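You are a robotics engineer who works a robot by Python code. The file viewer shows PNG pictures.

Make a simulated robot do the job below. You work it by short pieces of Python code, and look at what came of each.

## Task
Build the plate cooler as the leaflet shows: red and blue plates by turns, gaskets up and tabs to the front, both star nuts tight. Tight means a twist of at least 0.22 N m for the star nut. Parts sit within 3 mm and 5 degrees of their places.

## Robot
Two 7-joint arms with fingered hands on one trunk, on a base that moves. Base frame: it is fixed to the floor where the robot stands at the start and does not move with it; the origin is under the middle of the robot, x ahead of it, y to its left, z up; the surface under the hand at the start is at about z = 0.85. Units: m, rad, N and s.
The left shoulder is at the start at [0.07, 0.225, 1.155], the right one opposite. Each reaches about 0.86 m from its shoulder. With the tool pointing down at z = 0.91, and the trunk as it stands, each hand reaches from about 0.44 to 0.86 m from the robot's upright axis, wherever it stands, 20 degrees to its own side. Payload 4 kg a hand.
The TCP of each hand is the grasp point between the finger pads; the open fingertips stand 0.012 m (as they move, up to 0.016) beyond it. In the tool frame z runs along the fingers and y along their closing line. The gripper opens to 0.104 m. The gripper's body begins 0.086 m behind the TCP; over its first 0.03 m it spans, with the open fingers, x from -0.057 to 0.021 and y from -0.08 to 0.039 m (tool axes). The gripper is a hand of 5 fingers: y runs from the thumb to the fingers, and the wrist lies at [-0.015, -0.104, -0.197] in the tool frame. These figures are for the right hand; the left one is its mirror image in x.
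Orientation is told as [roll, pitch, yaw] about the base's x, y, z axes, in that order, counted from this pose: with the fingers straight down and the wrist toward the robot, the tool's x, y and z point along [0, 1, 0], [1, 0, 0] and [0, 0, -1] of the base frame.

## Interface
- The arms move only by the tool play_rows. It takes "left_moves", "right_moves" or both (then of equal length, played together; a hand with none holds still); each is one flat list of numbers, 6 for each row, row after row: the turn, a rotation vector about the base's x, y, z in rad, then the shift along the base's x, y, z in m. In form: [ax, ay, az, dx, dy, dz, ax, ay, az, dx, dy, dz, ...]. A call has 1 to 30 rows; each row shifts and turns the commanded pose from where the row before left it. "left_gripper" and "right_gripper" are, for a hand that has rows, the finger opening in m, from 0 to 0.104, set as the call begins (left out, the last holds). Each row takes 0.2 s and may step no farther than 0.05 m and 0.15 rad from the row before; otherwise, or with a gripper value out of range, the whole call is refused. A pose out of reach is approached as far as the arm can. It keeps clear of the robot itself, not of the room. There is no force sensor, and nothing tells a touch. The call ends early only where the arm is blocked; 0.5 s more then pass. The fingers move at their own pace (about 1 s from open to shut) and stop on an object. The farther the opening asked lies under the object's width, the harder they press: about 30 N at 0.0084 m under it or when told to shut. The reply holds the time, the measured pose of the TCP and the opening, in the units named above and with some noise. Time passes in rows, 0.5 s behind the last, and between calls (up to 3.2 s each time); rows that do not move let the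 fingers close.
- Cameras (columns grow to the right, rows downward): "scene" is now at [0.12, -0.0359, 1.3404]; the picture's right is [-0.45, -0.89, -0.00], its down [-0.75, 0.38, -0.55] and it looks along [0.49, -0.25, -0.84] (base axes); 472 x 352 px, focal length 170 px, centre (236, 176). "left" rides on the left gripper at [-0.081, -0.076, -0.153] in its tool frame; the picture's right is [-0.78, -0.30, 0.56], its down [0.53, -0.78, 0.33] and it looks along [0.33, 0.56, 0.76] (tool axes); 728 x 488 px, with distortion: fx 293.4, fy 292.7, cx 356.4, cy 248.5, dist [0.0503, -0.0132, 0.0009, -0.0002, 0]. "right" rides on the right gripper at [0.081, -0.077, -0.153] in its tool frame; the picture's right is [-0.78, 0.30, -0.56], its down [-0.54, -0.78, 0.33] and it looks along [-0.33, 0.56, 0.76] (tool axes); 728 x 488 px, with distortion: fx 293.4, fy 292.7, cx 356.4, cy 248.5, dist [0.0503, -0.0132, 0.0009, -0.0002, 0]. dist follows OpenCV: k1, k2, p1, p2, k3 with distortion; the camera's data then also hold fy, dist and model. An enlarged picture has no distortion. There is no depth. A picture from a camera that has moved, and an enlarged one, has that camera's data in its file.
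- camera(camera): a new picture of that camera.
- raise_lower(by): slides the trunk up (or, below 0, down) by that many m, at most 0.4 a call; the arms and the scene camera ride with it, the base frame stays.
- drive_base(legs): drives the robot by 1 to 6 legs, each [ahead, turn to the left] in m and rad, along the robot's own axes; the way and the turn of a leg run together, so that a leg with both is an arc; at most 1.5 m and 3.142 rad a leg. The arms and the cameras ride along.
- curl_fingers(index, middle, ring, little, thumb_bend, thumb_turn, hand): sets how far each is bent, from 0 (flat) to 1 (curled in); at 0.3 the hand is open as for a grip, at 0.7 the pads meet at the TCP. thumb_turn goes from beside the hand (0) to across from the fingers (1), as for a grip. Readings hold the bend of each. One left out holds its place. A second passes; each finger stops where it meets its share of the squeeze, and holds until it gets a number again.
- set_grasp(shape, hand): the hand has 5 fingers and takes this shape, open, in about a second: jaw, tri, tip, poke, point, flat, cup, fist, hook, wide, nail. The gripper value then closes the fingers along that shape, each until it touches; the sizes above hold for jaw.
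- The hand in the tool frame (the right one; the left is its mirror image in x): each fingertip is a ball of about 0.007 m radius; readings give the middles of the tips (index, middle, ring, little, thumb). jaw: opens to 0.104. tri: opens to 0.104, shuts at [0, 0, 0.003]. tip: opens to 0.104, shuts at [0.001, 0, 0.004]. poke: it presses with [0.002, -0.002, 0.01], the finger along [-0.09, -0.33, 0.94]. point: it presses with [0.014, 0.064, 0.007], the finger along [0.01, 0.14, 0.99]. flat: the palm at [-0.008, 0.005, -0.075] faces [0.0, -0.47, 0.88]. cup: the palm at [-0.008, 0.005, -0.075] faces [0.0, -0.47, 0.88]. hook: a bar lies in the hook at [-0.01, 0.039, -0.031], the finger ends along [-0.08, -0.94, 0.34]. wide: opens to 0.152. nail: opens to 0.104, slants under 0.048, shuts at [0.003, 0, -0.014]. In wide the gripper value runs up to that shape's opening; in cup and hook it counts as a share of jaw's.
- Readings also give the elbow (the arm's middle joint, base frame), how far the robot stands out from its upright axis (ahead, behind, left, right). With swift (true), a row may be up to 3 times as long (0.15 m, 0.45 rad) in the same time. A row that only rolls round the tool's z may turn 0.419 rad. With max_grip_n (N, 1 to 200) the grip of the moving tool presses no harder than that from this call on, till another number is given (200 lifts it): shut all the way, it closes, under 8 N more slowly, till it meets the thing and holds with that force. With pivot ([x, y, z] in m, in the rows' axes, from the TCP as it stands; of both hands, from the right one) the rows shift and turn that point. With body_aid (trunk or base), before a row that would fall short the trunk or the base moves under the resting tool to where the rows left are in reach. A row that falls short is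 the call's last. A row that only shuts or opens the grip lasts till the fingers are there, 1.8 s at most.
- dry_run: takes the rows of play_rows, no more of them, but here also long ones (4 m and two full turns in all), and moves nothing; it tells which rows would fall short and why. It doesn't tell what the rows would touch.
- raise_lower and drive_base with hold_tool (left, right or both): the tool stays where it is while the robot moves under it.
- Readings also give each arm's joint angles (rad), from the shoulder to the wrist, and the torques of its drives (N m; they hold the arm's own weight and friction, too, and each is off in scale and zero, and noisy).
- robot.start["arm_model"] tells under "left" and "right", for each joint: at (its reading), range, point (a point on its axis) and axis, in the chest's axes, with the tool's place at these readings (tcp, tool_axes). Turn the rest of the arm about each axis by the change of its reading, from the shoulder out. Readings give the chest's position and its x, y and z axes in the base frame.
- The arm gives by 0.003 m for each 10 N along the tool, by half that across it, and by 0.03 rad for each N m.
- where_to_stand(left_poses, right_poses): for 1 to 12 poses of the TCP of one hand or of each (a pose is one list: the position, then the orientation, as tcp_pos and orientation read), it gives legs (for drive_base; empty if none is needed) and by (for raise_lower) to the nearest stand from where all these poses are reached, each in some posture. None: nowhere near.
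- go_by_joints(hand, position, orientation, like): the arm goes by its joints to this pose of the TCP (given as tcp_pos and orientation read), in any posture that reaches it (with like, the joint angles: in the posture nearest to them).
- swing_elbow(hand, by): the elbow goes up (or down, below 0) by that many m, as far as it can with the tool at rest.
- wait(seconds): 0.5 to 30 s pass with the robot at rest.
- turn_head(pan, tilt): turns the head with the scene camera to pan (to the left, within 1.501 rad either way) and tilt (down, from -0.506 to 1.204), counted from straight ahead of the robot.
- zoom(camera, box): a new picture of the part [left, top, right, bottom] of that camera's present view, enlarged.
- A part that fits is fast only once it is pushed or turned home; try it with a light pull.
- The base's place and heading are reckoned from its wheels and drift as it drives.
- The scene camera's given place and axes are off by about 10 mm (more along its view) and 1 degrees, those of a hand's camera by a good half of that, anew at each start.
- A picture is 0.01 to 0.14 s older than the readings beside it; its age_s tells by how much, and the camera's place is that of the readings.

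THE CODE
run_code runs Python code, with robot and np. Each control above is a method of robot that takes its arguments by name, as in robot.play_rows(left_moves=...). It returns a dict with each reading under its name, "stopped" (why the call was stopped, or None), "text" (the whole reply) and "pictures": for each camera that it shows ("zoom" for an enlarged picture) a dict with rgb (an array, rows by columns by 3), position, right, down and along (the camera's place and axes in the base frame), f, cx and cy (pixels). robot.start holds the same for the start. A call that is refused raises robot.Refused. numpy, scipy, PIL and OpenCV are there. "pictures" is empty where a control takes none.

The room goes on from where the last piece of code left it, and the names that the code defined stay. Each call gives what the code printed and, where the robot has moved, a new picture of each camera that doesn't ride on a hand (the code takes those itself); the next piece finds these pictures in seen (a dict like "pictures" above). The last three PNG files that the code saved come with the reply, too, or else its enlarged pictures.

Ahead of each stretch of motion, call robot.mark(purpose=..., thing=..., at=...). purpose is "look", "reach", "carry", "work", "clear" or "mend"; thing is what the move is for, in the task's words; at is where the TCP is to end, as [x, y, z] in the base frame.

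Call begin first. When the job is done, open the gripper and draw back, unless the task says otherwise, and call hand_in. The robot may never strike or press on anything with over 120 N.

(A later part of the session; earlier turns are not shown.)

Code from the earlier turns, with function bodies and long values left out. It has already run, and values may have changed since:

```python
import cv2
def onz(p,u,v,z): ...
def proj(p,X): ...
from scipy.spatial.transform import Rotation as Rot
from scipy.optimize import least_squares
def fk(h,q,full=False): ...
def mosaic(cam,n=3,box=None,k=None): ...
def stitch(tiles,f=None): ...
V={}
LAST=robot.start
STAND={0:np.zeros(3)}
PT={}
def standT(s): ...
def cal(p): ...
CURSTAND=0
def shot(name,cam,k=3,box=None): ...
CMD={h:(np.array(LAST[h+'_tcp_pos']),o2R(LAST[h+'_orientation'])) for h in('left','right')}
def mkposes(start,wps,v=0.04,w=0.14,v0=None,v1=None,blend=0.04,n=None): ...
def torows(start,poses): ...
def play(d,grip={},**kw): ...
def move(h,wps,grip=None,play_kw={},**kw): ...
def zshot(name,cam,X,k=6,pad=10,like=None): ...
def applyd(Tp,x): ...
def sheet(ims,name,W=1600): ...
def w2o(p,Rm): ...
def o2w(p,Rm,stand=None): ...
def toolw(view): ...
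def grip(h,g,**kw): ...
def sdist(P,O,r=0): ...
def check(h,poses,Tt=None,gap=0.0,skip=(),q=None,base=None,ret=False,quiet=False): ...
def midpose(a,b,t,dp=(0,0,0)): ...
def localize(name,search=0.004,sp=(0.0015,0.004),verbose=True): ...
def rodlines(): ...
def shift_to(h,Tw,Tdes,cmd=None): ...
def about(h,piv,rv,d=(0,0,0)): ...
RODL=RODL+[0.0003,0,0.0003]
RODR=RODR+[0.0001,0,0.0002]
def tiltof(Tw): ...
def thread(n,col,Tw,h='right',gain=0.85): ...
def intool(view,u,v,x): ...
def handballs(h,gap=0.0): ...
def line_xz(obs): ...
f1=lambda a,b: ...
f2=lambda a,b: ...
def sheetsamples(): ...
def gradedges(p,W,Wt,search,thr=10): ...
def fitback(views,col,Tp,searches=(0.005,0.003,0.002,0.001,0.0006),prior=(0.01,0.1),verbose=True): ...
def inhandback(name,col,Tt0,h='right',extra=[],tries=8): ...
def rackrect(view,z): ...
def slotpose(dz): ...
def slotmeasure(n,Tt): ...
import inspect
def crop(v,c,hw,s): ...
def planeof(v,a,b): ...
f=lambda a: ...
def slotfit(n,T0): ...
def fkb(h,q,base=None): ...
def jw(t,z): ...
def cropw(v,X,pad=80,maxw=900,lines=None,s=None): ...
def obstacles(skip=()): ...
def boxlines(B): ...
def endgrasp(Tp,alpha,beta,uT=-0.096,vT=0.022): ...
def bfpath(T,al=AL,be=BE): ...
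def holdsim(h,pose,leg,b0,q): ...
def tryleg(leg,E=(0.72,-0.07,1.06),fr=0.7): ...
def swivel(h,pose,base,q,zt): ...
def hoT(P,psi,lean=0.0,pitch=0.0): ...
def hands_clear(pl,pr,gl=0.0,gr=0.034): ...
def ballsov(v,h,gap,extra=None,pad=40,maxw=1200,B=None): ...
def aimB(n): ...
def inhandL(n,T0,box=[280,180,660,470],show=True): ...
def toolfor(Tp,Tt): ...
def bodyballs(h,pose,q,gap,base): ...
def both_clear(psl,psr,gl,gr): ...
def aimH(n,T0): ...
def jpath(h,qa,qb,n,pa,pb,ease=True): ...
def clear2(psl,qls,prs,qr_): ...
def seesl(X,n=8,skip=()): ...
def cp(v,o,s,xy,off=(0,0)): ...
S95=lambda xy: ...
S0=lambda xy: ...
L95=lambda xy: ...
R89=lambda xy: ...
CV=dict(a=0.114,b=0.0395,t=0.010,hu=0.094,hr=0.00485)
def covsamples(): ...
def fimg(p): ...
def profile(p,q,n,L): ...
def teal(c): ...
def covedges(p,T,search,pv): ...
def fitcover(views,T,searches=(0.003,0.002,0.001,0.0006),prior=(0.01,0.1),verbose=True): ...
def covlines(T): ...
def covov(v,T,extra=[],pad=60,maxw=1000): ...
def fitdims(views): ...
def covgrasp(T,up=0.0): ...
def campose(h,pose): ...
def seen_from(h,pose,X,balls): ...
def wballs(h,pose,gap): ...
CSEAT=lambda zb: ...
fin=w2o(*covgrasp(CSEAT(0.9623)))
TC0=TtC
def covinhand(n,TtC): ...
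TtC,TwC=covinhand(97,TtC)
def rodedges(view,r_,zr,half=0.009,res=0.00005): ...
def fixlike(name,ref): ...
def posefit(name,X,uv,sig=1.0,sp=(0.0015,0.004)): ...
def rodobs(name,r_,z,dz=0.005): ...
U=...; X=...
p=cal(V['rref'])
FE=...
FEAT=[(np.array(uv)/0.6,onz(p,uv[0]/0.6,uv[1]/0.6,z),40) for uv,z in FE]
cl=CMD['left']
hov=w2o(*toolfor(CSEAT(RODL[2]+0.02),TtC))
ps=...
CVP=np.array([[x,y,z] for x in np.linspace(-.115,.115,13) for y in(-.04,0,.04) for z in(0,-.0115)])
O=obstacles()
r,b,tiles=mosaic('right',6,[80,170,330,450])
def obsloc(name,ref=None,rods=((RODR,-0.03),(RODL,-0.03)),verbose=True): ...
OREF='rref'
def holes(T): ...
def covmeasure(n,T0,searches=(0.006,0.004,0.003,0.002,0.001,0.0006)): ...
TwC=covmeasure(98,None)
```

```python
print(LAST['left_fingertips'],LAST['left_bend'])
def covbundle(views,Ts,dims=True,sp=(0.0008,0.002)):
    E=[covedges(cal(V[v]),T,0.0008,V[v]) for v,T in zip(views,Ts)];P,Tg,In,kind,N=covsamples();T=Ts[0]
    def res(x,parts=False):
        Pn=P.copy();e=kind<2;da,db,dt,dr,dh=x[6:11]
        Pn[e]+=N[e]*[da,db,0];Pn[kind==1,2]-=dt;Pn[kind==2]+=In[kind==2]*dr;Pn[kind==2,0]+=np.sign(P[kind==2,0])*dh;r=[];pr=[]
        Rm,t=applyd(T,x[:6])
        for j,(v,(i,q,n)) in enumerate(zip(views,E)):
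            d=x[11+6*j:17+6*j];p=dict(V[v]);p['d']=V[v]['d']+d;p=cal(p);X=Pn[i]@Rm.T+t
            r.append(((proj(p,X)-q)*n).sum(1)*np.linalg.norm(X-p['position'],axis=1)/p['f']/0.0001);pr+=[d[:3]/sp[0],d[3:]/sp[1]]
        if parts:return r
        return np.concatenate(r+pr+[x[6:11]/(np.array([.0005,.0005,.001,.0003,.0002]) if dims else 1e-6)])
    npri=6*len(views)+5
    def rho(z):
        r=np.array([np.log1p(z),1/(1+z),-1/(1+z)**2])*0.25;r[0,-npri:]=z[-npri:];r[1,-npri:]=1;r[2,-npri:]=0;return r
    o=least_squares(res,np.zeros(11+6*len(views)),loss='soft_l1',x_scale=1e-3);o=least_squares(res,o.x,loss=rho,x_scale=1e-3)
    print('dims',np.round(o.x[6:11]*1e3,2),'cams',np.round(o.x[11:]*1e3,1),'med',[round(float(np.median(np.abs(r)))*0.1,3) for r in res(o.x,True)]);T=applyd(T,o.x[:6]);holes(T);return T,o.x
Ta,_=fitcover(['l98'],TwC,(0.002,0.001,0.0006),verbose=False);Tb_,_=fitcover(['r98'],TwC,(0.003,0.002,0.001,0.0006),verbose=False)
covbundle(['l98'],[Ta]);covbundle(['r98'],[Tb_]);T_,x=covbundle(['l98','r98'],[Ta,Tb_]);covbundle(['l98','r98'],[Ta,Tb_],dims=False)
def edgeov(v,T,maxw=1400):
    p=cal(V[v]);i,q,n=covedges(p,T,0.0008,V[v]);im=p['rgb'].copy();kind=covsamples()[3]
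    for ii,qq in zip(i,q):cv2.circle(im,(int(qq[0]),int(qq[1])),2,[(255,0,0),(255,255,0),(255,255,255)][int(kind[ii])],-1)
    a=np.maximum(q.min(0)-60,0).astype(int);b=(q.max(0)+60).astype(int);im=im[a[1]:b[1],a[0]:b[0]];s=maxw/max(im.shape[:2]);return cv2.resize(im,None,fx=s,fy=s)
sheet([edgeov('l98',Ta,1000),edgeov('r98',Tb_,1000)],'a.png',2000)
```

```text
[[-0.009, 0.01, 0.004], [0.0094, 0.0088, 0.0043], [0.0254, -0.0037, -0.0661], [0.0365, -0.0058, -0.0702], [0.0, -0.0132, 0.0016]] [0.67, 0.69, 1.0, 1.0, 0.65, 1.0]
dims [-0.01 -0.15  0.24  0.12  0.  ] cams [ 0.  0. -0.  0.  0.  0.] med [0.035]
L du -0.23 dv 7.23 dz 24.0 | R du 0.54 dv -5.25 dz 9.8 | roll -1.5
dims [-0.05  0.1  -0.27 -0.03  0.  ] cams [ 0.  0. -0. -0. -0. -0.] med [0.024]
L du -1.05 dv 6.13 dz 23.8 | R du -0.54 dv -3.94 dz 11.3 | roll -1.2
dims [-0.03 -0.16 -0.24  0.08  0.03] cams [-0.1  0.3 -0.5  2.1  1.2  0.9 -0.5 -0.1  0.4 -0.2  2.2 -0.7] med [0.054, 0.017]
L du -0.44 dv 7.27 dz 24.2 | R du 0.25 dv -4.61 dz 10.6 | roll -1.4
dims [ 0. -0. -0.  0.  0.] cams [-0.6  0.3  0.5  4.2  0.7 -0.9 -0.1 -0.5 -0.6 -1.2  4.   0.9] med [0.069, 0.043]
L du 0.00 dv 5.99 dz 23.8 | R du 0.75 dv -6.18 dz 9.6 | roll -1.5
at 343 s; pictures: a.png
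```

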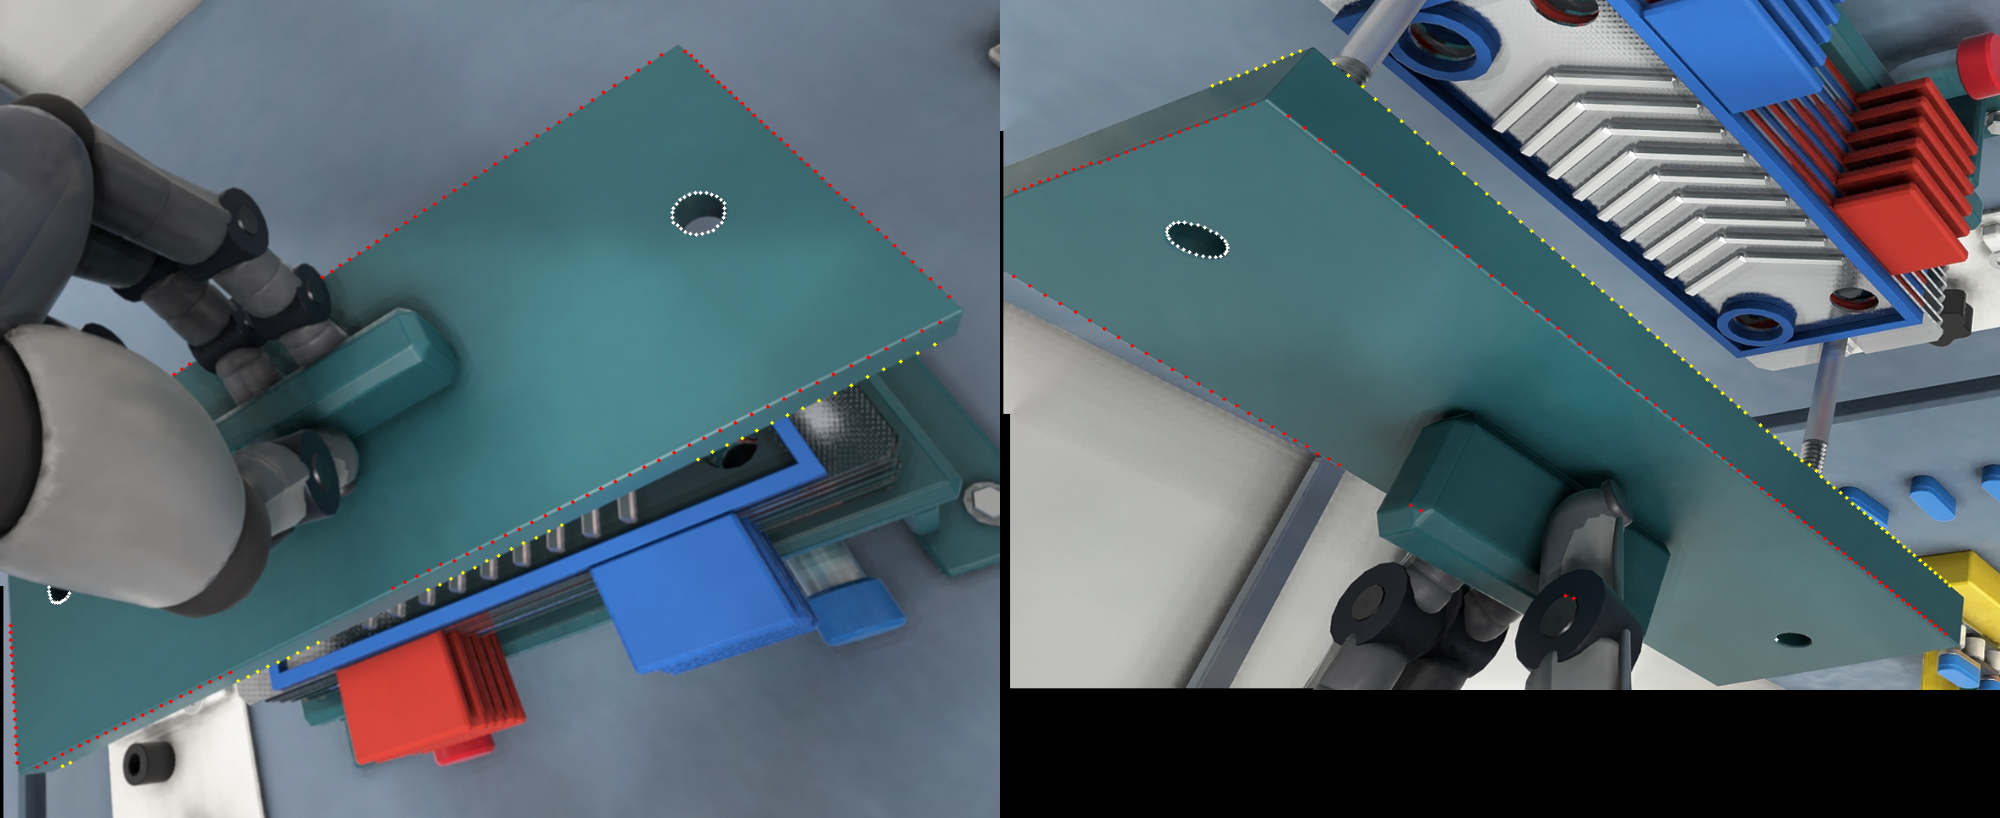

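```python
def teal(c):return (c[...,1]-c[...,0]>0.08*c[...,1]+1)&(c[...,2]-c[...,1]<0.10*c[...,1]+2)&(c[...,1]-c[...,2]<0.13*c[...,1]+3)&(c[...,1]>18)
CV.update(b=0.0399,t=0.0113)
Ta,_=fitcover(['l98'],Ta,(0.002,0.001,0.0006));holes(Ta);Tb_,_=fitcover(['r98'],Ta,(0.002,0.001,0.0006));holes(Tb_)
TwC,x=covbundle(['l98','r98'],[Ta,Tb_])
def covtarget(dzR,dzL,roll=0.0):
    S=CSEAT(0)[0];pit=np.arcsin((dzL-dzR)/0.188);Rm=S@Rot.from_rotvec([0,-pit,0]).as_matrix()@Rot.from_rotvec([roll,0,0]).as_matrix()
    mid=(RODL+RODR)/2+[0,0,(dzL+dzR)/2];return Rm,mid+Rm@[0,0,CV['t']]
D=covtarget(0.004,0.010);holes(D)
move('left',[shift_to('left',TwC,D)],v=0.008,w=0.03)
def covmeasure(n,T0,searches=(0.004,0.003,0.002,0.001,0.0006),rods=((RODR,-0.03),(RODL,-0.03))):
    a,b='l%s'%n,'r%s'%n
    shot(a,'left',4,[250,60,728,488]);localize(a);shot(b,'right',4,[30,110,400,488]);obsloc(b,rods=rods)
    Ta,s=fitcover([a],T0,searches);holes(Ta)
    Tb_,s=fitcover([b],Ta,searches[2:]);holes(Tb_)
    T_,x=covbundle([a,b],[Ta,Tb_])
    hR=Ta[1]+Ta[0]@[-CV['hu'],0,0]
    zshot(a+'z','left',np.array([hR]),6,like=a);th=np.linspace(0,2*np.pi,25)
    bot=np.c_[-CV['hu']+CV['hr']*np.cos(th),CV['hr']*np.sin(th),-CV['t']+0*th]@Ta[0].T+Ta[1]
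    sheet([covov(a,Ta,rodlines(),pad=200,maxw=700),covov(b,Tb_,rodlines(),maxw=800),cropw(a+'z',[hR],90,500,[rodlines()[2],bot])],'a.png',2050);return T_
TwC=covmeasure(99,D)
```

```text
cover n [252] med mm 0.06 inl 241 c [ 0.3926 -0.0686  1.0363] u [-0.0003  0.9973  0.0737] n [-0.0229 -0.0737  0.997 ]
L du -0.22 dv 7.09 dz 24.2 | R du 0.54 dv -5.20 dz 10.0 | roll -1.3
cover n [352] med mm 0.03 inl 326 c [ 0.3924 -0.0691  1.0371] u [0.0042 0.9975 0.07  ] n [-0.0254 -0.0699  0.9972]
L du -0.74 dv 6.80 dz 24.6 | R du -0.09 dv -4.65 dz 11.2 | roll -1.4
dims [-0.02 -0.04 -0.    0.09  0.01] cams [-0.1  0.3 -0.4  2.5  0.8  0.3 -0.5 -0.1  0.2 -0.2  2.5 -0.1] med [0.053, 0.022]
L du -0.41 dv 6.99 dz 24.3 | R du 0.28 dv -4.82 dz 10.6 | roll -1.4
L du 0.03 dv -0.00 dz 10.1 | R du -0.03 dv -0.00 dz 3.9 | roll 0.0
left rows 3 p [ 0.3971 -0.0501  1.0436] err [-1.   0.8  0.8] [0.    0.002 0.004] gap 0.0064 q [1.391, 0.468, -1.237, 1.922, 0.761, -1.815, 1.426]
["left joints allow a turn about the tool's z of: [4.014, -2.094]"]
l99 marks 6 near ['rk1'] med px 0.19 d [-0.8 -0.5  0.2 -2.7 -5.  -1.2]
r99 features 22 med px 0.18 d [ 0.4  0.  -0.2 -0.  -0.2 -0.4] rods [0.02, 0.05]
cover n [249] med mm 0.06 inl 240 c [ 0.3951 -0.0682  1.0281] u [0.0989 0.9945 0.0339] n [-0.0046 -0.0336  0.9994]
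L du 0.22 dv -4.57 dz 12.2 | R du 0.28 dv 1.78 dz 5.6 | roll -0.1
cover n [355] med mm 0.03 inl 332 c [ 0.3945 -0.0684  1.0284] u [0.1008 0.9943 0.0338] n [-0.008  -0.0332  0.9994]
L du -0.06 dv -4.23 dz 12.5 | R du 0.01 dv 2.48 dz 5.9 | roll -0.3
dims [ 0.   -0.06  0.01  0.1   0.02] cams [ 0.1  0.4 -0.3  1.3  0.1  0.6 -0.5  0.1  0.1  0.3  1.3 -0.1] med [0.058, 0.03]
L du 0.12 dv -4.37 dz 12.3 | R du 0.18 dv 2.21 dz 5.7 | roll -0.2
l99 origin [  0 236] scale 0.4021
r99 origin [  0 650] scale 0.6855
l99z origin [301 155] scale 2.7778
at 344 s; pictures: scene, a.png
```

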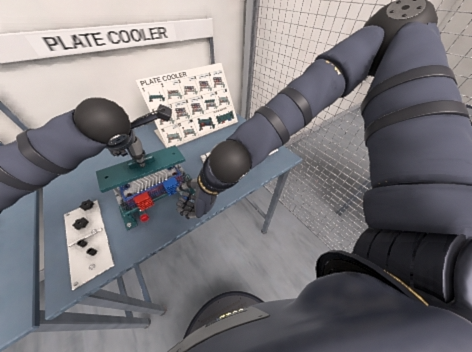

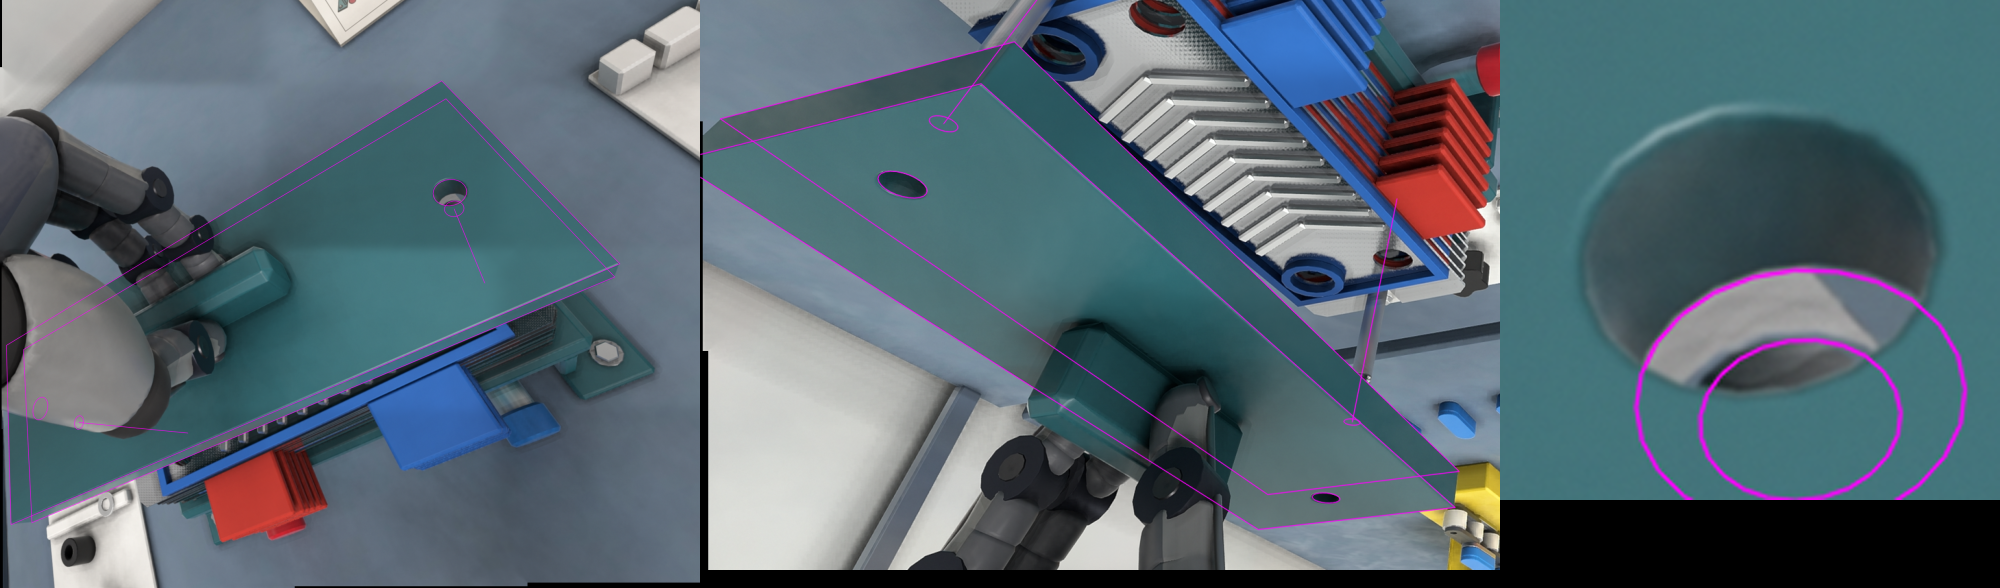

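```python
print(LAST['left_fingertips'])
def blendT(Ta,Tb,g):
    return Rot.from_rotvec(g*Rot.from_matrix(Tb[0]@Ta[0].T).as_rotvec()).as_matrix()@Ta[0],Ta[1]+g*(Tb[1]-Ta[1])
D=blendT(TwC,covtarget(0.0022,0.008),0.85);holes(D)
a=shift_to('left',TwC,D);c=CMD['left']
play({'left':[midpose(c,a,t) for t in(0.15,0.4,0.65,0.87,1.0)]})
print(LAST['left_fingertips'])
TwC=covmeasure(100,D)
```

```text
[[-0.0098, 0.01, 0.0041], [0.0094, 0.0088, 0.0043], [0.0254, -0.0037, -0.0661], [0.0365, -0.0058, -0.0702], [0.0, -0.0132, 0.0016]]
L du 0.05 dv -0.66 dz 8.8 | R du -0.01 dv 0.33 dz 2.6 | roll -0.0
left rows 5 p [ 0.3964 -0.0509  1.0398] err [-0.9  0.   0.4] [ 0.007 -0.    -0.005] gap 0.0059 q [1.384, 0.459, -1.243, 1.918, 0.752, -1.827, 1.447]
["left joints allow a turn about the tool's z of: [4.014, -1.745]"]
[[-0.0137, 0.0075, 0.0023], [0.0101, 0.0103, 0.004], [0.0254, -0.0037, -0.0661], [0.0365, -0.0058, -0.0702], [0.0016, -0.0137, 0.003]]
l100 marks 6 near ['rk1'] med px 0.15 d [-0.7 -0.1 -0.6 -2.4 -1.4 -2.3]
r100 features 23 med px 0.17 d [ 0.2 -0.2 -0.3 -0.3 -0.3 -0.3] rods [0.05, 0.08]
cover n [195] med mm 0.06 inl 178 c [ 0.3934 -0.0705  1.0237] u [ 0.1537  0.9881 -0.0013] n [-0.0275  0.0055  0.9996]
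L du -2.86 dv -8.48 dz 4.5 | R du -2.28 dv 8.22 dz 4.5 | roll -1.6
cover n [369] med mm 0.03 inl 343 c [ 0.3934 -0.0702  1.0242] u [ 0.1503  0.9886 -0.0003] n [-0.0272  0.0044  0.9996]
L du -2.53 dv -8.10 dz 5.1 | R du -2.00 dv 7.96 dz 4.8 | roll -1.6
dims [-0.07 -0.04  0.    0.09 -0.01] cams [-0.  -0.2 -0.  -1.  -0.8 -1.   0.2 -0.   0.1  0.4 -1.   1. ] med [0.053, 0.038]
L du -2.83 dv -8.26 dz 4.9 | R du -2.28 dv 8.11 dz 4.7 | roll -1.6
l100 origin [  0 240] scale 0.3915
r100 origin [  0 634] scale 0.6938
l100z origin [285 152] scale 2.7778
at 345 s; pictures: scene, a.png
```

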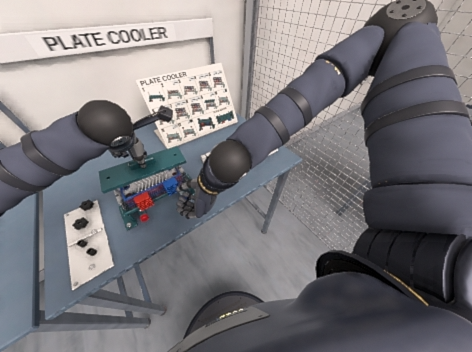

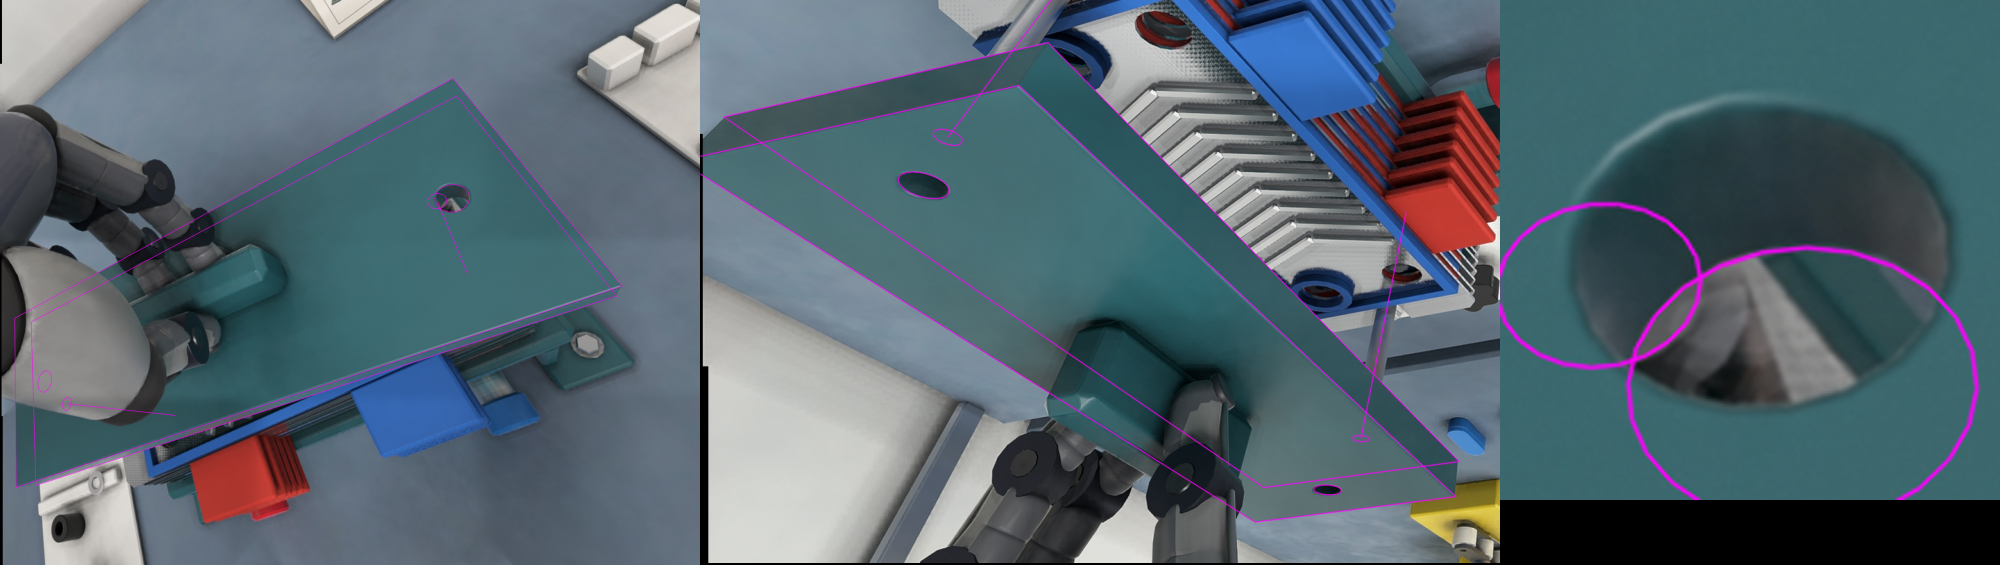

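```python
play({'left':[CMD['left']]*2},{'left':0.007});print(LAST['left_fingertips'],LAST['left_bend'])
tl=toolw('l100');TtC=(tl[1].T@TwC[0],tl[1].T@(TwC[1]-tl[0]))
def covfind(n,T0):
    a='l%s'%n;shot(a,'left',3,[250,60,728,488]);best_=None
    for yaw in(0,0.04,-0.04,0.08,-0.08,0.12):
        T_,s=fitcover([a],(Rot.from_rotvec([0,0,yaw]).as_matrix()@T0[0],T0[1]),(0.005,0.003,0.002,0.001,0.0006),verbose=False)
        if best_ is None or s>best_[1]:best_=(T_,s)
        if s>225:break
    return best_[0]
TwC=covmeasure(101,covfind(101,TwC),searches=(0.003,0.002,0.002,0.001,0.0006))
```

```text
left rows 2 p [ 0.397  -0.0507  1.0401] err [-0.3  0.2  0.7] [ 0.005 -0.001 -0.004] gap 0.0091 q [1.384, 0.459, -1.241, 1.918, 0.75, -1.827, 1.447]
["left joints allow a turn about the tool's z of: [4.014, -1.745]"]
[[-0.0091, 0.0091, 0.0037], [0.0086, 0.0117, 0.0042], [0.0247, -0.0058, -0.0639], [0.0356, -0.0063, -0.0675], [0.0008, -0.0154, 0.0034]] [0.68, 0.67, 1.0, 1.0, 0.65, 1.0]
l101 marks 6 near ['rk1'] med px 0.11 d [-0.8 -0.1  0.5 -3.1 -3.2 -2.1]
r101 features 21 med px 0.17 d [ 0.9 -0.1 -0.5 -0.2 -0.5 -0.5] rods [0.25, 0.08]
cover n [226] med mm 0.05 inl 218 c [ 0.3929 -0.0693  1.0194] u [0.1581 0.9874 0.0011] n [ 0.001  -0.0012  1.    ]
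L du -1.74 dv -8.00 dz 0.4 | R du -1.07 dv 9.55 dz -0.1 | roll 0.1
cover n [371] med mm 0.04 inl 345 c [ 0.3929 -0.0691  1.0197] u [ 0.1609  0.987  -0.0018] n [0.0008 0.0017 1.    ]
L du -1.60 dv -8.22 dz 0.5 | R du -0.89 dv 9.86 dz 0.5 | roll 0.0
dims [-0.02 -0.1   0.01  0.09 -0.02] cams [-0.3  0.2 -0.2  1.   1.1  0.7 -0.3 -0.2  0.  -0.5  1.  -0.7] med [0.047, 0.037]
L du -1.65 dv -7.97 dz 0.5 | R du -0.96 dv 9.93 dz 0.5 | roll -0.0
l101 origin [  0 271] scale 0.3935
r101 origin [  0 621] scale 0.6938
l101z origin [298 151] scale 2.7778
at 347 s; pictures: scene, a.png
```

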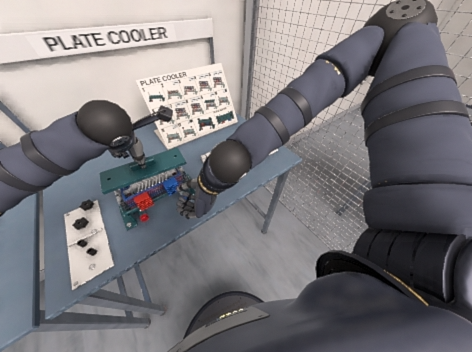

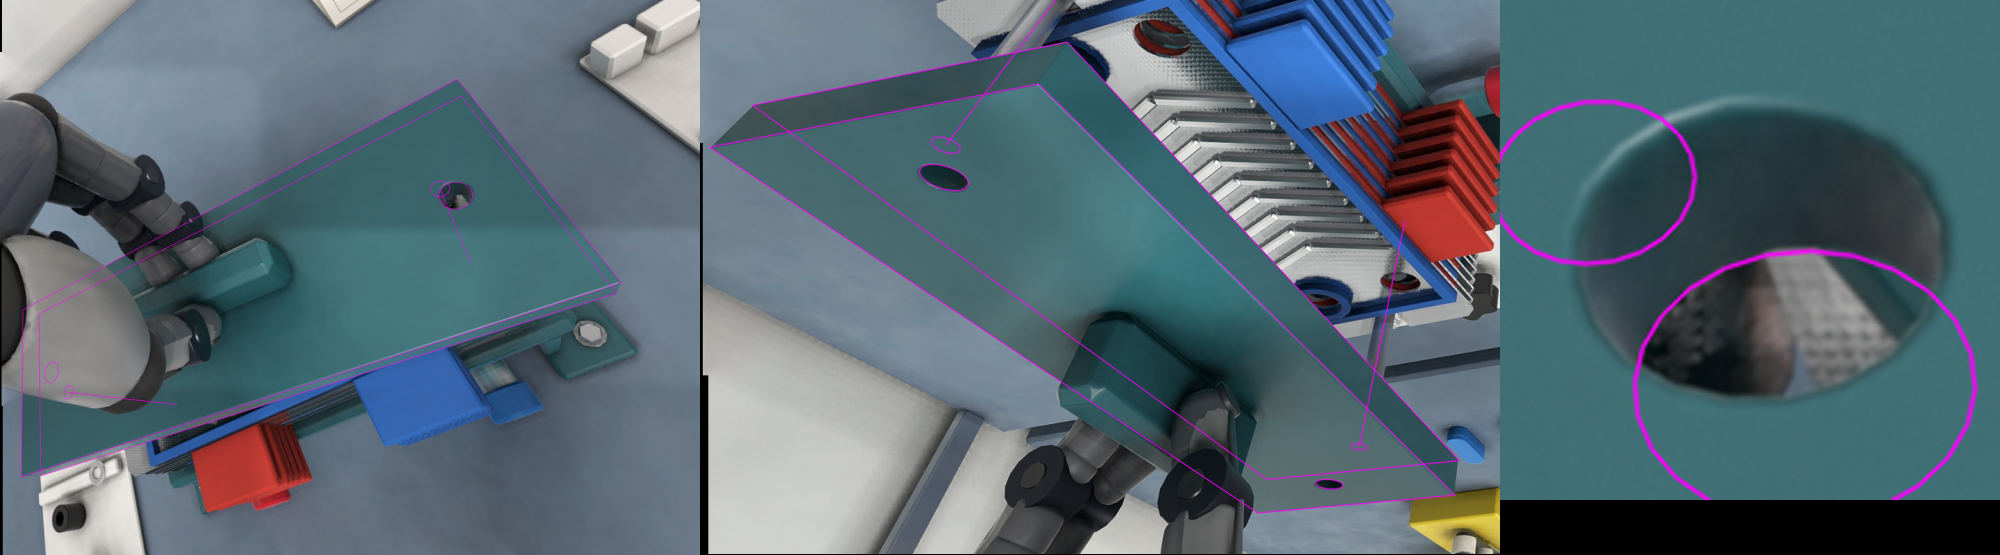

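```python
for n_ in('l96','l97','l98','l99','l100','l101'):
    st=V[n_]['st'];q=np.array(st['left_joint angles']);pp,RR,pts,axs=fk('left',q,True);Jz=np.cross(axs,pp-pts)[:,2]
    print(n_,st['left_joint torques'],'Jz',np.round(Jz,3),st['left_finger_gap'],st['left_bend'])
for n_ in('l97','l98','l99','l100','l101'):
    T_,s=fitcover([n_],{'l97':(toolw('l97')[1]@TC0[0],toolw('l97')[0]+toolw('l97')[1]@TC0[1])}.get(n_) or TwC,(0.008,0.006,0.005,0.004,0.003,0.002,0.001,0.0006),verbose=False);tl=toolw(n_)
    print(n_,s,np.round(T_[0].T@(tl[0]-T_[1])*1e3,1),np.round(np.degrees(Rot.from_matrix(TC0[0].T@tl[1].T@T_[0]).as_rotvec()),1))
sheet([cropw('r101',[TwC[1]+[0,0,0.02]],230,900),cropw('l101',[TwC[1]+[0,0,0.01]],260,900)],'a.png',1900)
```

```text
l96 [17.01, 1.63, 7.01, 2.94, -0.37, 0.44, 0.01] Jz [ 0.679 -0.001  0.28   0.184 -0.055  0.084  0.009] 0.0416 [0.55, 0.55, 0.95, 0.96, 0.53, 1.0]
l97 [19.94, 2.14, 9.39, 3.71, -0.59, 0.66, 0.06] Jz [ 0.672 -0.001  0.29   0.179 -0.058  0.082  0.009] 0.0075 [0.69, 0.68, 1.0, 1.0, 0.65, 1.0]
l98 [15.68, -0.11, 11.18, 0.47, -1.16, 0.16, 0.05] Jz [ 0.482 -0.023  0.336  0.053 -0.118  0.018  0.009] 0.0063 [0.67, 0.69, 1.0, 1.0, 0.65, 1.0]
l99 [15.66, 0.12, 11.3, 1.28, -1.1, 0.31, 0.15] Jz [ 0.484 -0.027  0.351  0.061 -0.114  0.031  0.01 ] 0.0064 [0.68, 0.69, 1.0, 1.0, 0.65, 1.0]
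l100 [15.65, 0.85, 11.31, 1.67, -1.09, 0.26, 0.1] Jz [ 0.483 -0.028  0.348  0.063 -0.114  0.028  0.01 ] 0.0059 [0.7, 0.68, 1.0, 1.0, 0.64, 1.0]
l101 [12.64, 0.1, 7.89, 0.68, -0.44, 0.07, 0.08] Jz [ 0.483 -0.028  0.348  0.063 -0.114  0.029  0.01 ] 0.0091 [0.68, 0.67, 1.0, 1.0, 0.65, 1.0]
l97 224 [-2.2 -0.1 13.5] [ 5.5  1.9 -2.1]
l98 55 [ -2.  -15.1   9.4] [23.2 -3.6 -4.2]
l99 239 [-0.2 -0.9 16.2] [ 3.9 -2.4 -1.1]
l100 203 [ 0.2 -1.7 16. ] [ 2.4 -0.3 -5.4]
l101 218 [-0.3 -1.4 21.2] [ 4.  -0.6 -5.6]
r101 origin [ 426 1031] scale 1.9565
l101 origin [248 762] scale 1.7308
at 347 s; pictures: a.png
```

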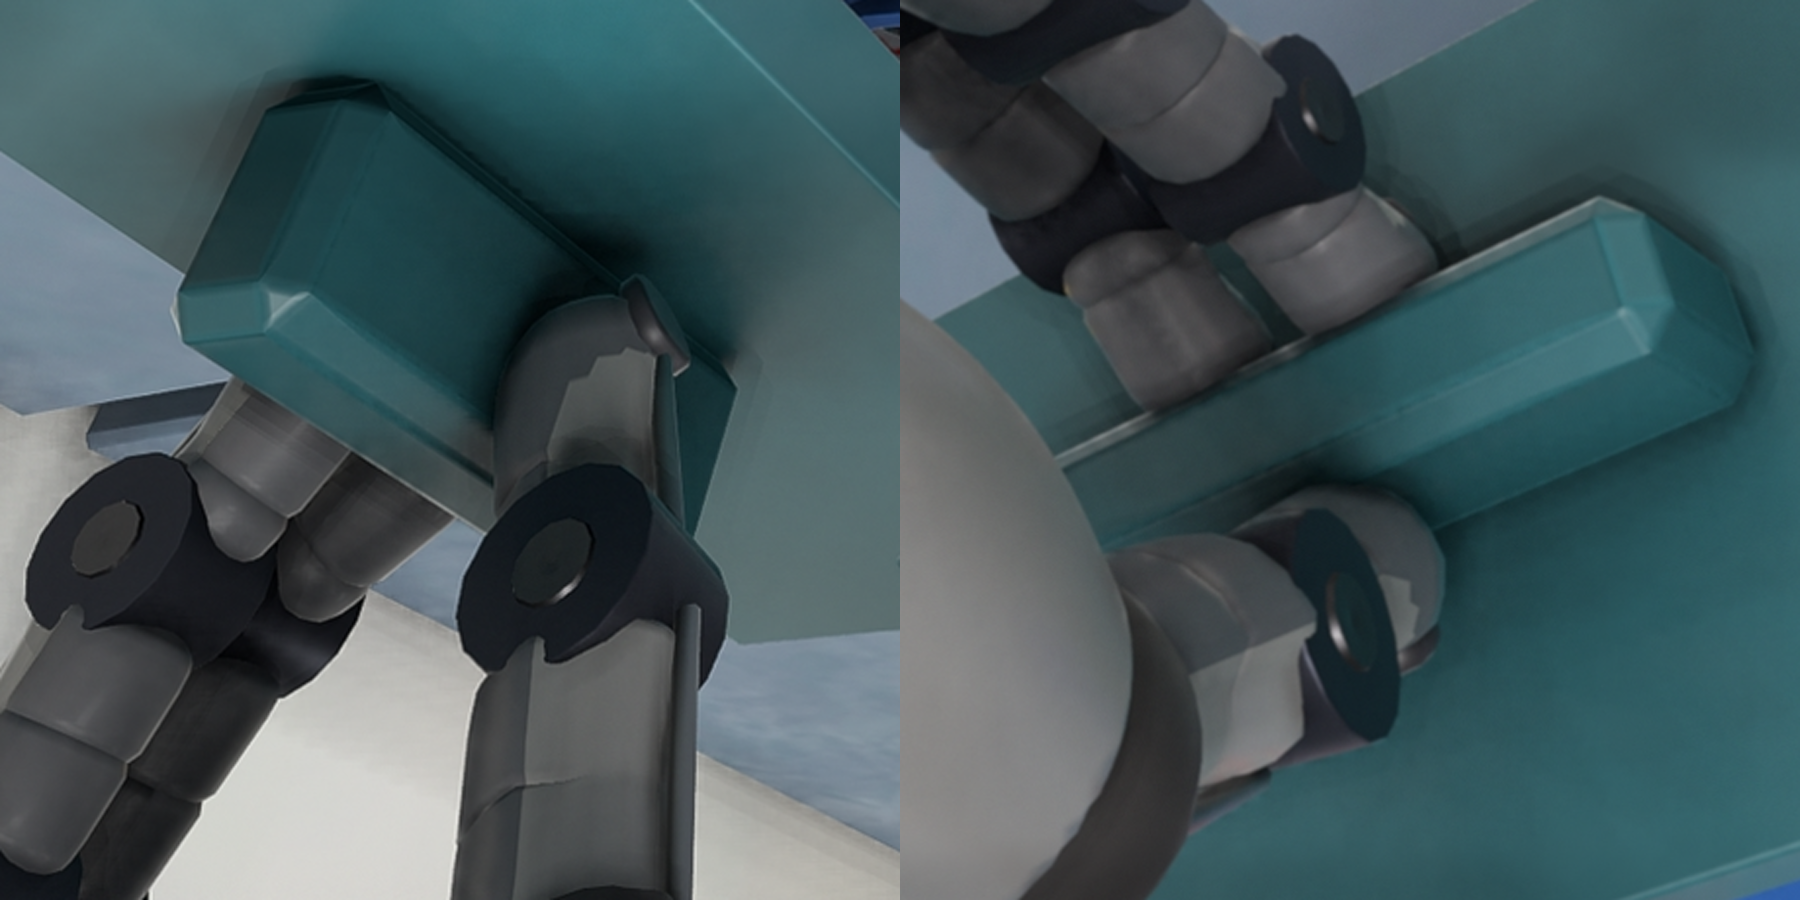

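```python
robot.mark(purpose='mend',thing='cover (slid in the grip, rests on the rod tips)',at=(CMD['left'][0]-[0,0,0.007]).tolist())
S_=standT(STAND[CURSTAND])[0].T@CSEAT(0)[0];UO,VO=S_[:,0],S_[:,1]
c=CMD['left'];a=(c[0]+[0,0,-0.0072]+UO*0.0008,c[1])
play({'left':[c,midpose(c,a,0.5),a]},{'left':0.017});print(LAST['left_fingertips'])
grip('left',0.0)
TwC=covmeasure(102,covfind(102,TwC),searches=(0.003,0.002,0.002,0.001,0.0006))
def covstate(n):
    tl=toolw('l%s'%n);print('TCP in cover',np.round(TwC[0].T@(tl[0]-TwC[1])*1e3,1),'rot',np.round(np.degrees(Rot.from_matrix(TC0[0].T@tl[1].T@TwC[0]).as_rotvec()),1),'tq',LAST['left_joint torques'],LAST['left_fingertips'])
covstate(102)
```

```text
left rows 3 p [ 0.3963 -0.0506  1.0345] err [-1.  -0.5  2.3] [ 0.005 -0.001 -0.004] gap 0.0172 q [1.37, 0.464, -1.248, 1.922, 0.74, -1.817, 1.449]
["left joints allow a turn about the tool's z of: [4.014, -1.745]"]
[[-0.0092, 0.0152, 0.004], [0.0079, 0.0147, 0.0041], [0.0257, -0.0065, -0.0558], [0.0364, -0.0081, -0.0627], [0.0011, -0.0177, 0.0031]]
left rows 1 p [ 0.3977 -0.05    1.0342] err [0.4 0.1 2. ] [ 0.003 -0.    -0.004] gap 0.0081 q [1.372, 0.464, -1.248, 1.92, 0.738, -1.817, 1.449]
["left joints allow a turn about the tool's z of: [4.014, -1.745]"]
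tips [[-0.01, 0.0075, 0.0049], [0.0093, 0.0099, 0.0046], [0.0257, -0.0065, -0.0558], [0.0369, -0.0083, -0.0623], [-0.0007, -0.018, 0.0029]] bend [0.68, 0.68, 0.95, 0.96, 0.63, 1.0]
l102 marks 6 near ['rk1'] med px 0.43 d [-0.7  0.2  0.4 -2.3 -1.1 -2.6]
r102 features 22 med px 0.23 d [ 1.1  0.  -0.6 -0.2 -0.7 -0.6] rods [4.15, 0.05]
cover n [199] med mm 0.04 inl 190 c [ 0.3923 -0.0692  1.02  ] u [0.1582 0.9874 0.0075] n [-0.0534  0.001   0.9986]
L du -1.64 dv -8.07 dz 1.7 | R du -0.97 dv 9.50 dz -0.0 | roll -3.0
cover n [359] med mm 0.04 inl 349 c [ 0.3922 -0.0691  1.0199] u [0.1612 0.9869 0.0033] n [-0.054   0.0055  0.9985]
L du -1.64 dv -8.18 dz 1.1 | R du -0.92 dv 9.95 dz 0.2 | roll -3.1
dims [-0.02 -0.1   0.05  0.1  -0.01] cams [-0.2  0.3  0.   1.3  1.3  0.2 -0.3 -0.1 -0.2 -1.2  1.2 -0.3] med [0.04, 0.037]
L du -1.58 dv -8.10 dz 1.5 | R du -0.88 dv 9.80 dz 0.3 | roll -3.2
l102 origin [  0 242] scale 0.3874
r102 origin [  0 606] scale 0.6938
l102z origin [292 149] scale 2.7778
TCP in cover [ 0.7 -3.9 14.6] rot [ 0.8 -0.6 -5.8] tq [11.55, 0.0, 7.36, 1.01, -0.26, 0.1, -0.01] [[-0.01, 0.0075, 0.0049], [0.0093, 0.0099, 0.0046], [0.0257, -0.0065, -0.0558], [0.0369, -0.0083, -0.0623], [-0.0007, -0.018, 0.0029]]
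at 350 s; pictures: scene, a.png
```

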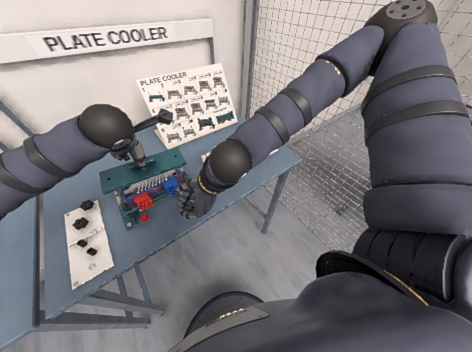

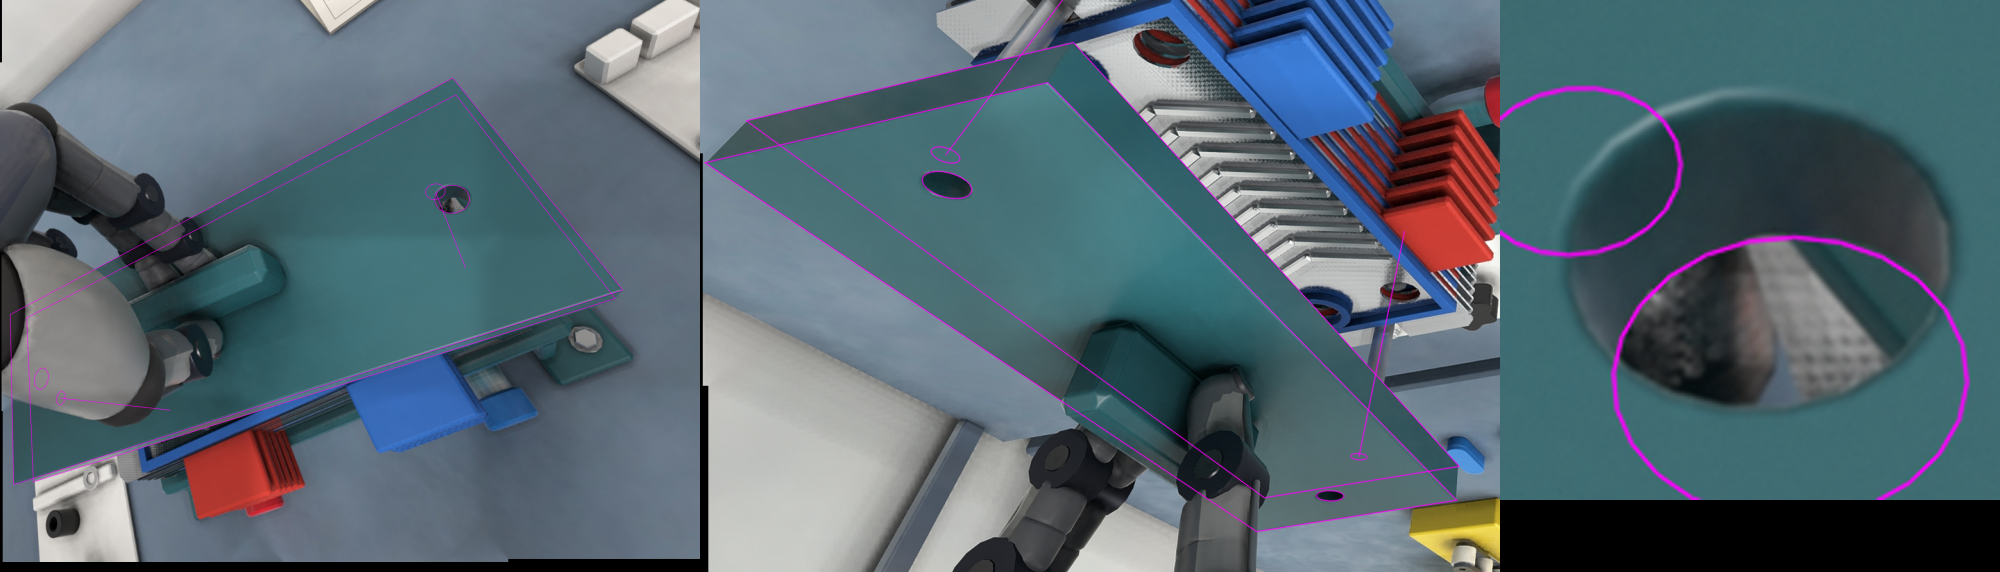

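```python
def glide(h,a,n):
    c=CMD[h];play({h:[midpose(c,a,t) for t in np.arange(1,n+1)/n]})
def covstep(n):
    global TwC
    TwC=covmeasure(n,covfind(n,TwC),searches=(0.003,0.002,0.002,0.001,0.0006),rods=((RODR,-0.038),(RODL,-0.038)));covstate(n)
robot.mark(purpose='carry',thing='cover',at=fin[0].tolist())
glide('left',about('left',RODL,[0,0,0.04],CSEAT(0)[0][:,0]*0.0008+[0,0,0.002]),4)
covstep(103)
```

```text
left rows 4 p [ 0.4002 -0.0489  1.0344] err [-0.9  0.4  0.2] [ 0.004  0.004 -0.002] gap 0.0039 q [1.374, 0.452, -1.246, 1.899, 0.738, -1.84, 1.47]
["left joints allow a turn about the tool's z of: [4.014, -1.745]"]
l103 marks 3 near [] med px 0.09 d [-0.4 -0.3 -0.2  1.1 -1.2 -0.2]
r103 features 22 med px 0.14 d [ 0.8 -0.2 -0.6 -0.4 -0.6 -0.5] rods [0.03, 0.08]
cover n [209] med mm 0.05 inl 205 c [ 0.3954 -0.068   1.0189] u [0.1362 0.9907 0.0016] n [-0.0268  0.0021  0.9996]
L du -0.07 dv -8.63 dz -0.0 | R du 0.25 dv 4.75 dz -0.6 | roll -1.5
cover n [373] med mm 0.04 inl 354 c [ 0.3953 -0.0683  1.0198] u [0.1375 0.9905 0.0006] n [-0.0279  0.0032  0.9996]
L du -0.43 dv -8.71 dz 0.7 | R du -0.09 dv 4.93 dz 0.3 | roll -1.6
dims [-0.05 -0.1   0.03  0.11 -0.  ] cams [-0.1 -0.1 -0.4  0.4  0.5  0.4 -0.1 -0.1  0.3  0.1  0.6 -0.4] med [0.049, 0.043]
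L du -0.25 dv -8.57 dz 0.4 | R du 0.08 dv 4.97 dz -0.0 | roll -1.7
l103 origin [  0 250] scale 0.387
r103 origin [  0 622] scale 0.6926
l103z origin [285 158] scale 2.7778
TCP in cover [ 0.5 -3.4 13.9] rot [ 2.1 -0.5 -6.7] tq [14.34, 0.16, 9.39, 0.69, -1.03, 0.16, 0.06] [[-0.0088, 0.0062, 0.0043], [0.0093, 0.0079, 0.0043], [0.0251, -0.0063, -0.0643], [0.036, -0.0086, -0.0684], [0.001, -0.0152, 0.0032]]
at 351 s; pictures: scene, a.png
```

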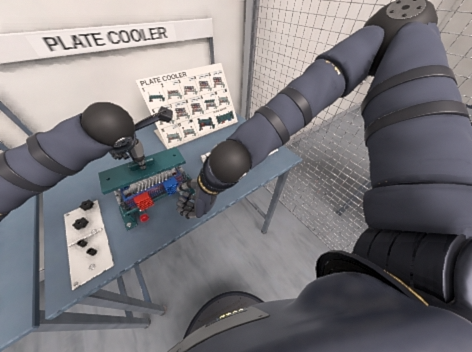

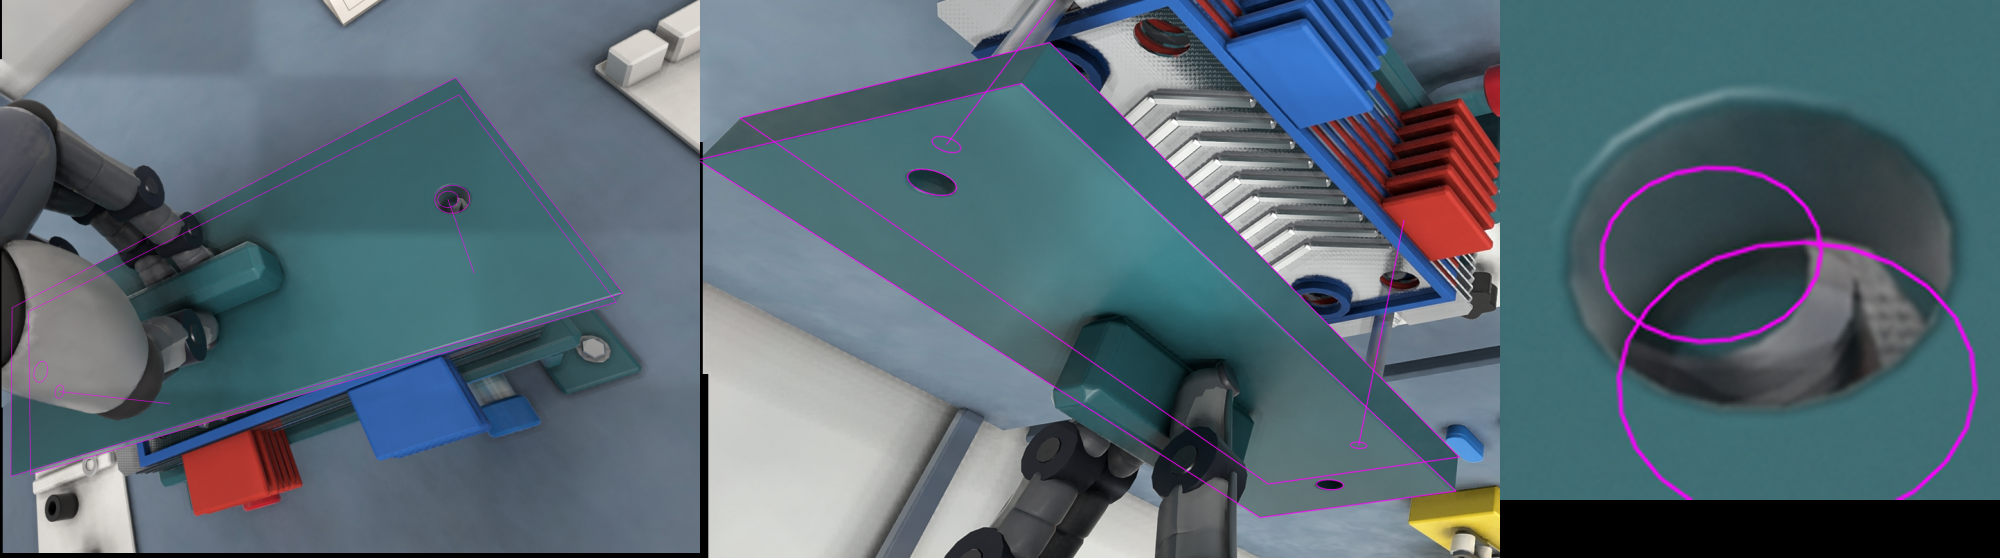

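```python
Vw=CSEAT(0)[0][:,1];Uw=CSEAT(0)[0][:,0]
glide('left',about('left',RODL,np.array([0,0,0.029])-Vw*0.012),4)
covstep(104)
```

```text
left rows 4 p [ 0.403  -0.0511  1.0305] err [-0.8 -1.5 -2.6] [-0.    -0.003 -0.001] gap 0.004 q [1.372, 0.436, -1.255, 1.883, 0.723, -1.861, 1.492]
["left joints allow a turn about the tool's z of: [4.014, -1.745]"]
l104 marks 3 near [] med px 0.29 d [-0.4  0.1  0.2 -0.5 -2.4  1. ]
r104 features 22 med px 0.17 d [ 0.3 -0.1 -0.3 -0.  -0.  -0.1] rods [-0.0, 0.05]
cover n [203] med mm 0.05 inl 193 c [ 0.3977 -0.0685  1.0171] u [0.1083 0.9932 0.0439] n [-0.0287 -0.041   0.9987]
L du 0.12 dv -8.29 dz 2.2 | R du 0.32 dv -0.17 dz -6.4 | roll -1.4
cover n [365] med mm 0.03 inl 344 c [ 0.3985 -0.0685  1.0164] u [0.1098 0.9932 0.0376] n [-0.0281 -0.0347  0.999 ]
L du 0.08 dv -9.28 dz 0.8 | R du 0.25 dv -0.87 dz -6.5 | roll -1.4
dims [-0.06 -0.1   0.01  0.12 -0.04] cams [-0.2 -0.   0.4  1.   1.7 -0.8  0.2 -0.2 -0.4 -2.1  1.1  0. ] med [0.06, 0.034]
L du 0.07 dv -8.67 dz 1.7 | R du 0.24 dv -0.32 dz -6.0 | roll -1.4
l104 origin [  0 268] scale 0.3889
r104 origin [  0 593] scale 0.6926
l104z origin [290 149] scale 2.7778
TCP in cover [ 0.5 -2.8 14.8] rot [ 2.4 -1.9 -6.9] tq [16.43, -0.01, 11.01, 1.61, -1.21, 0.18, 0.18] [[-0.0088, 0.0062, 0.0043], [0.0093, 0.0079, 0.0043], [0.0253, -0.0052, -0.0648], [0.037, -0.0054, -0.0694], [0.001, -0.0152, 0.0032]]
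at 352 s; pictures: scene, a.png
```

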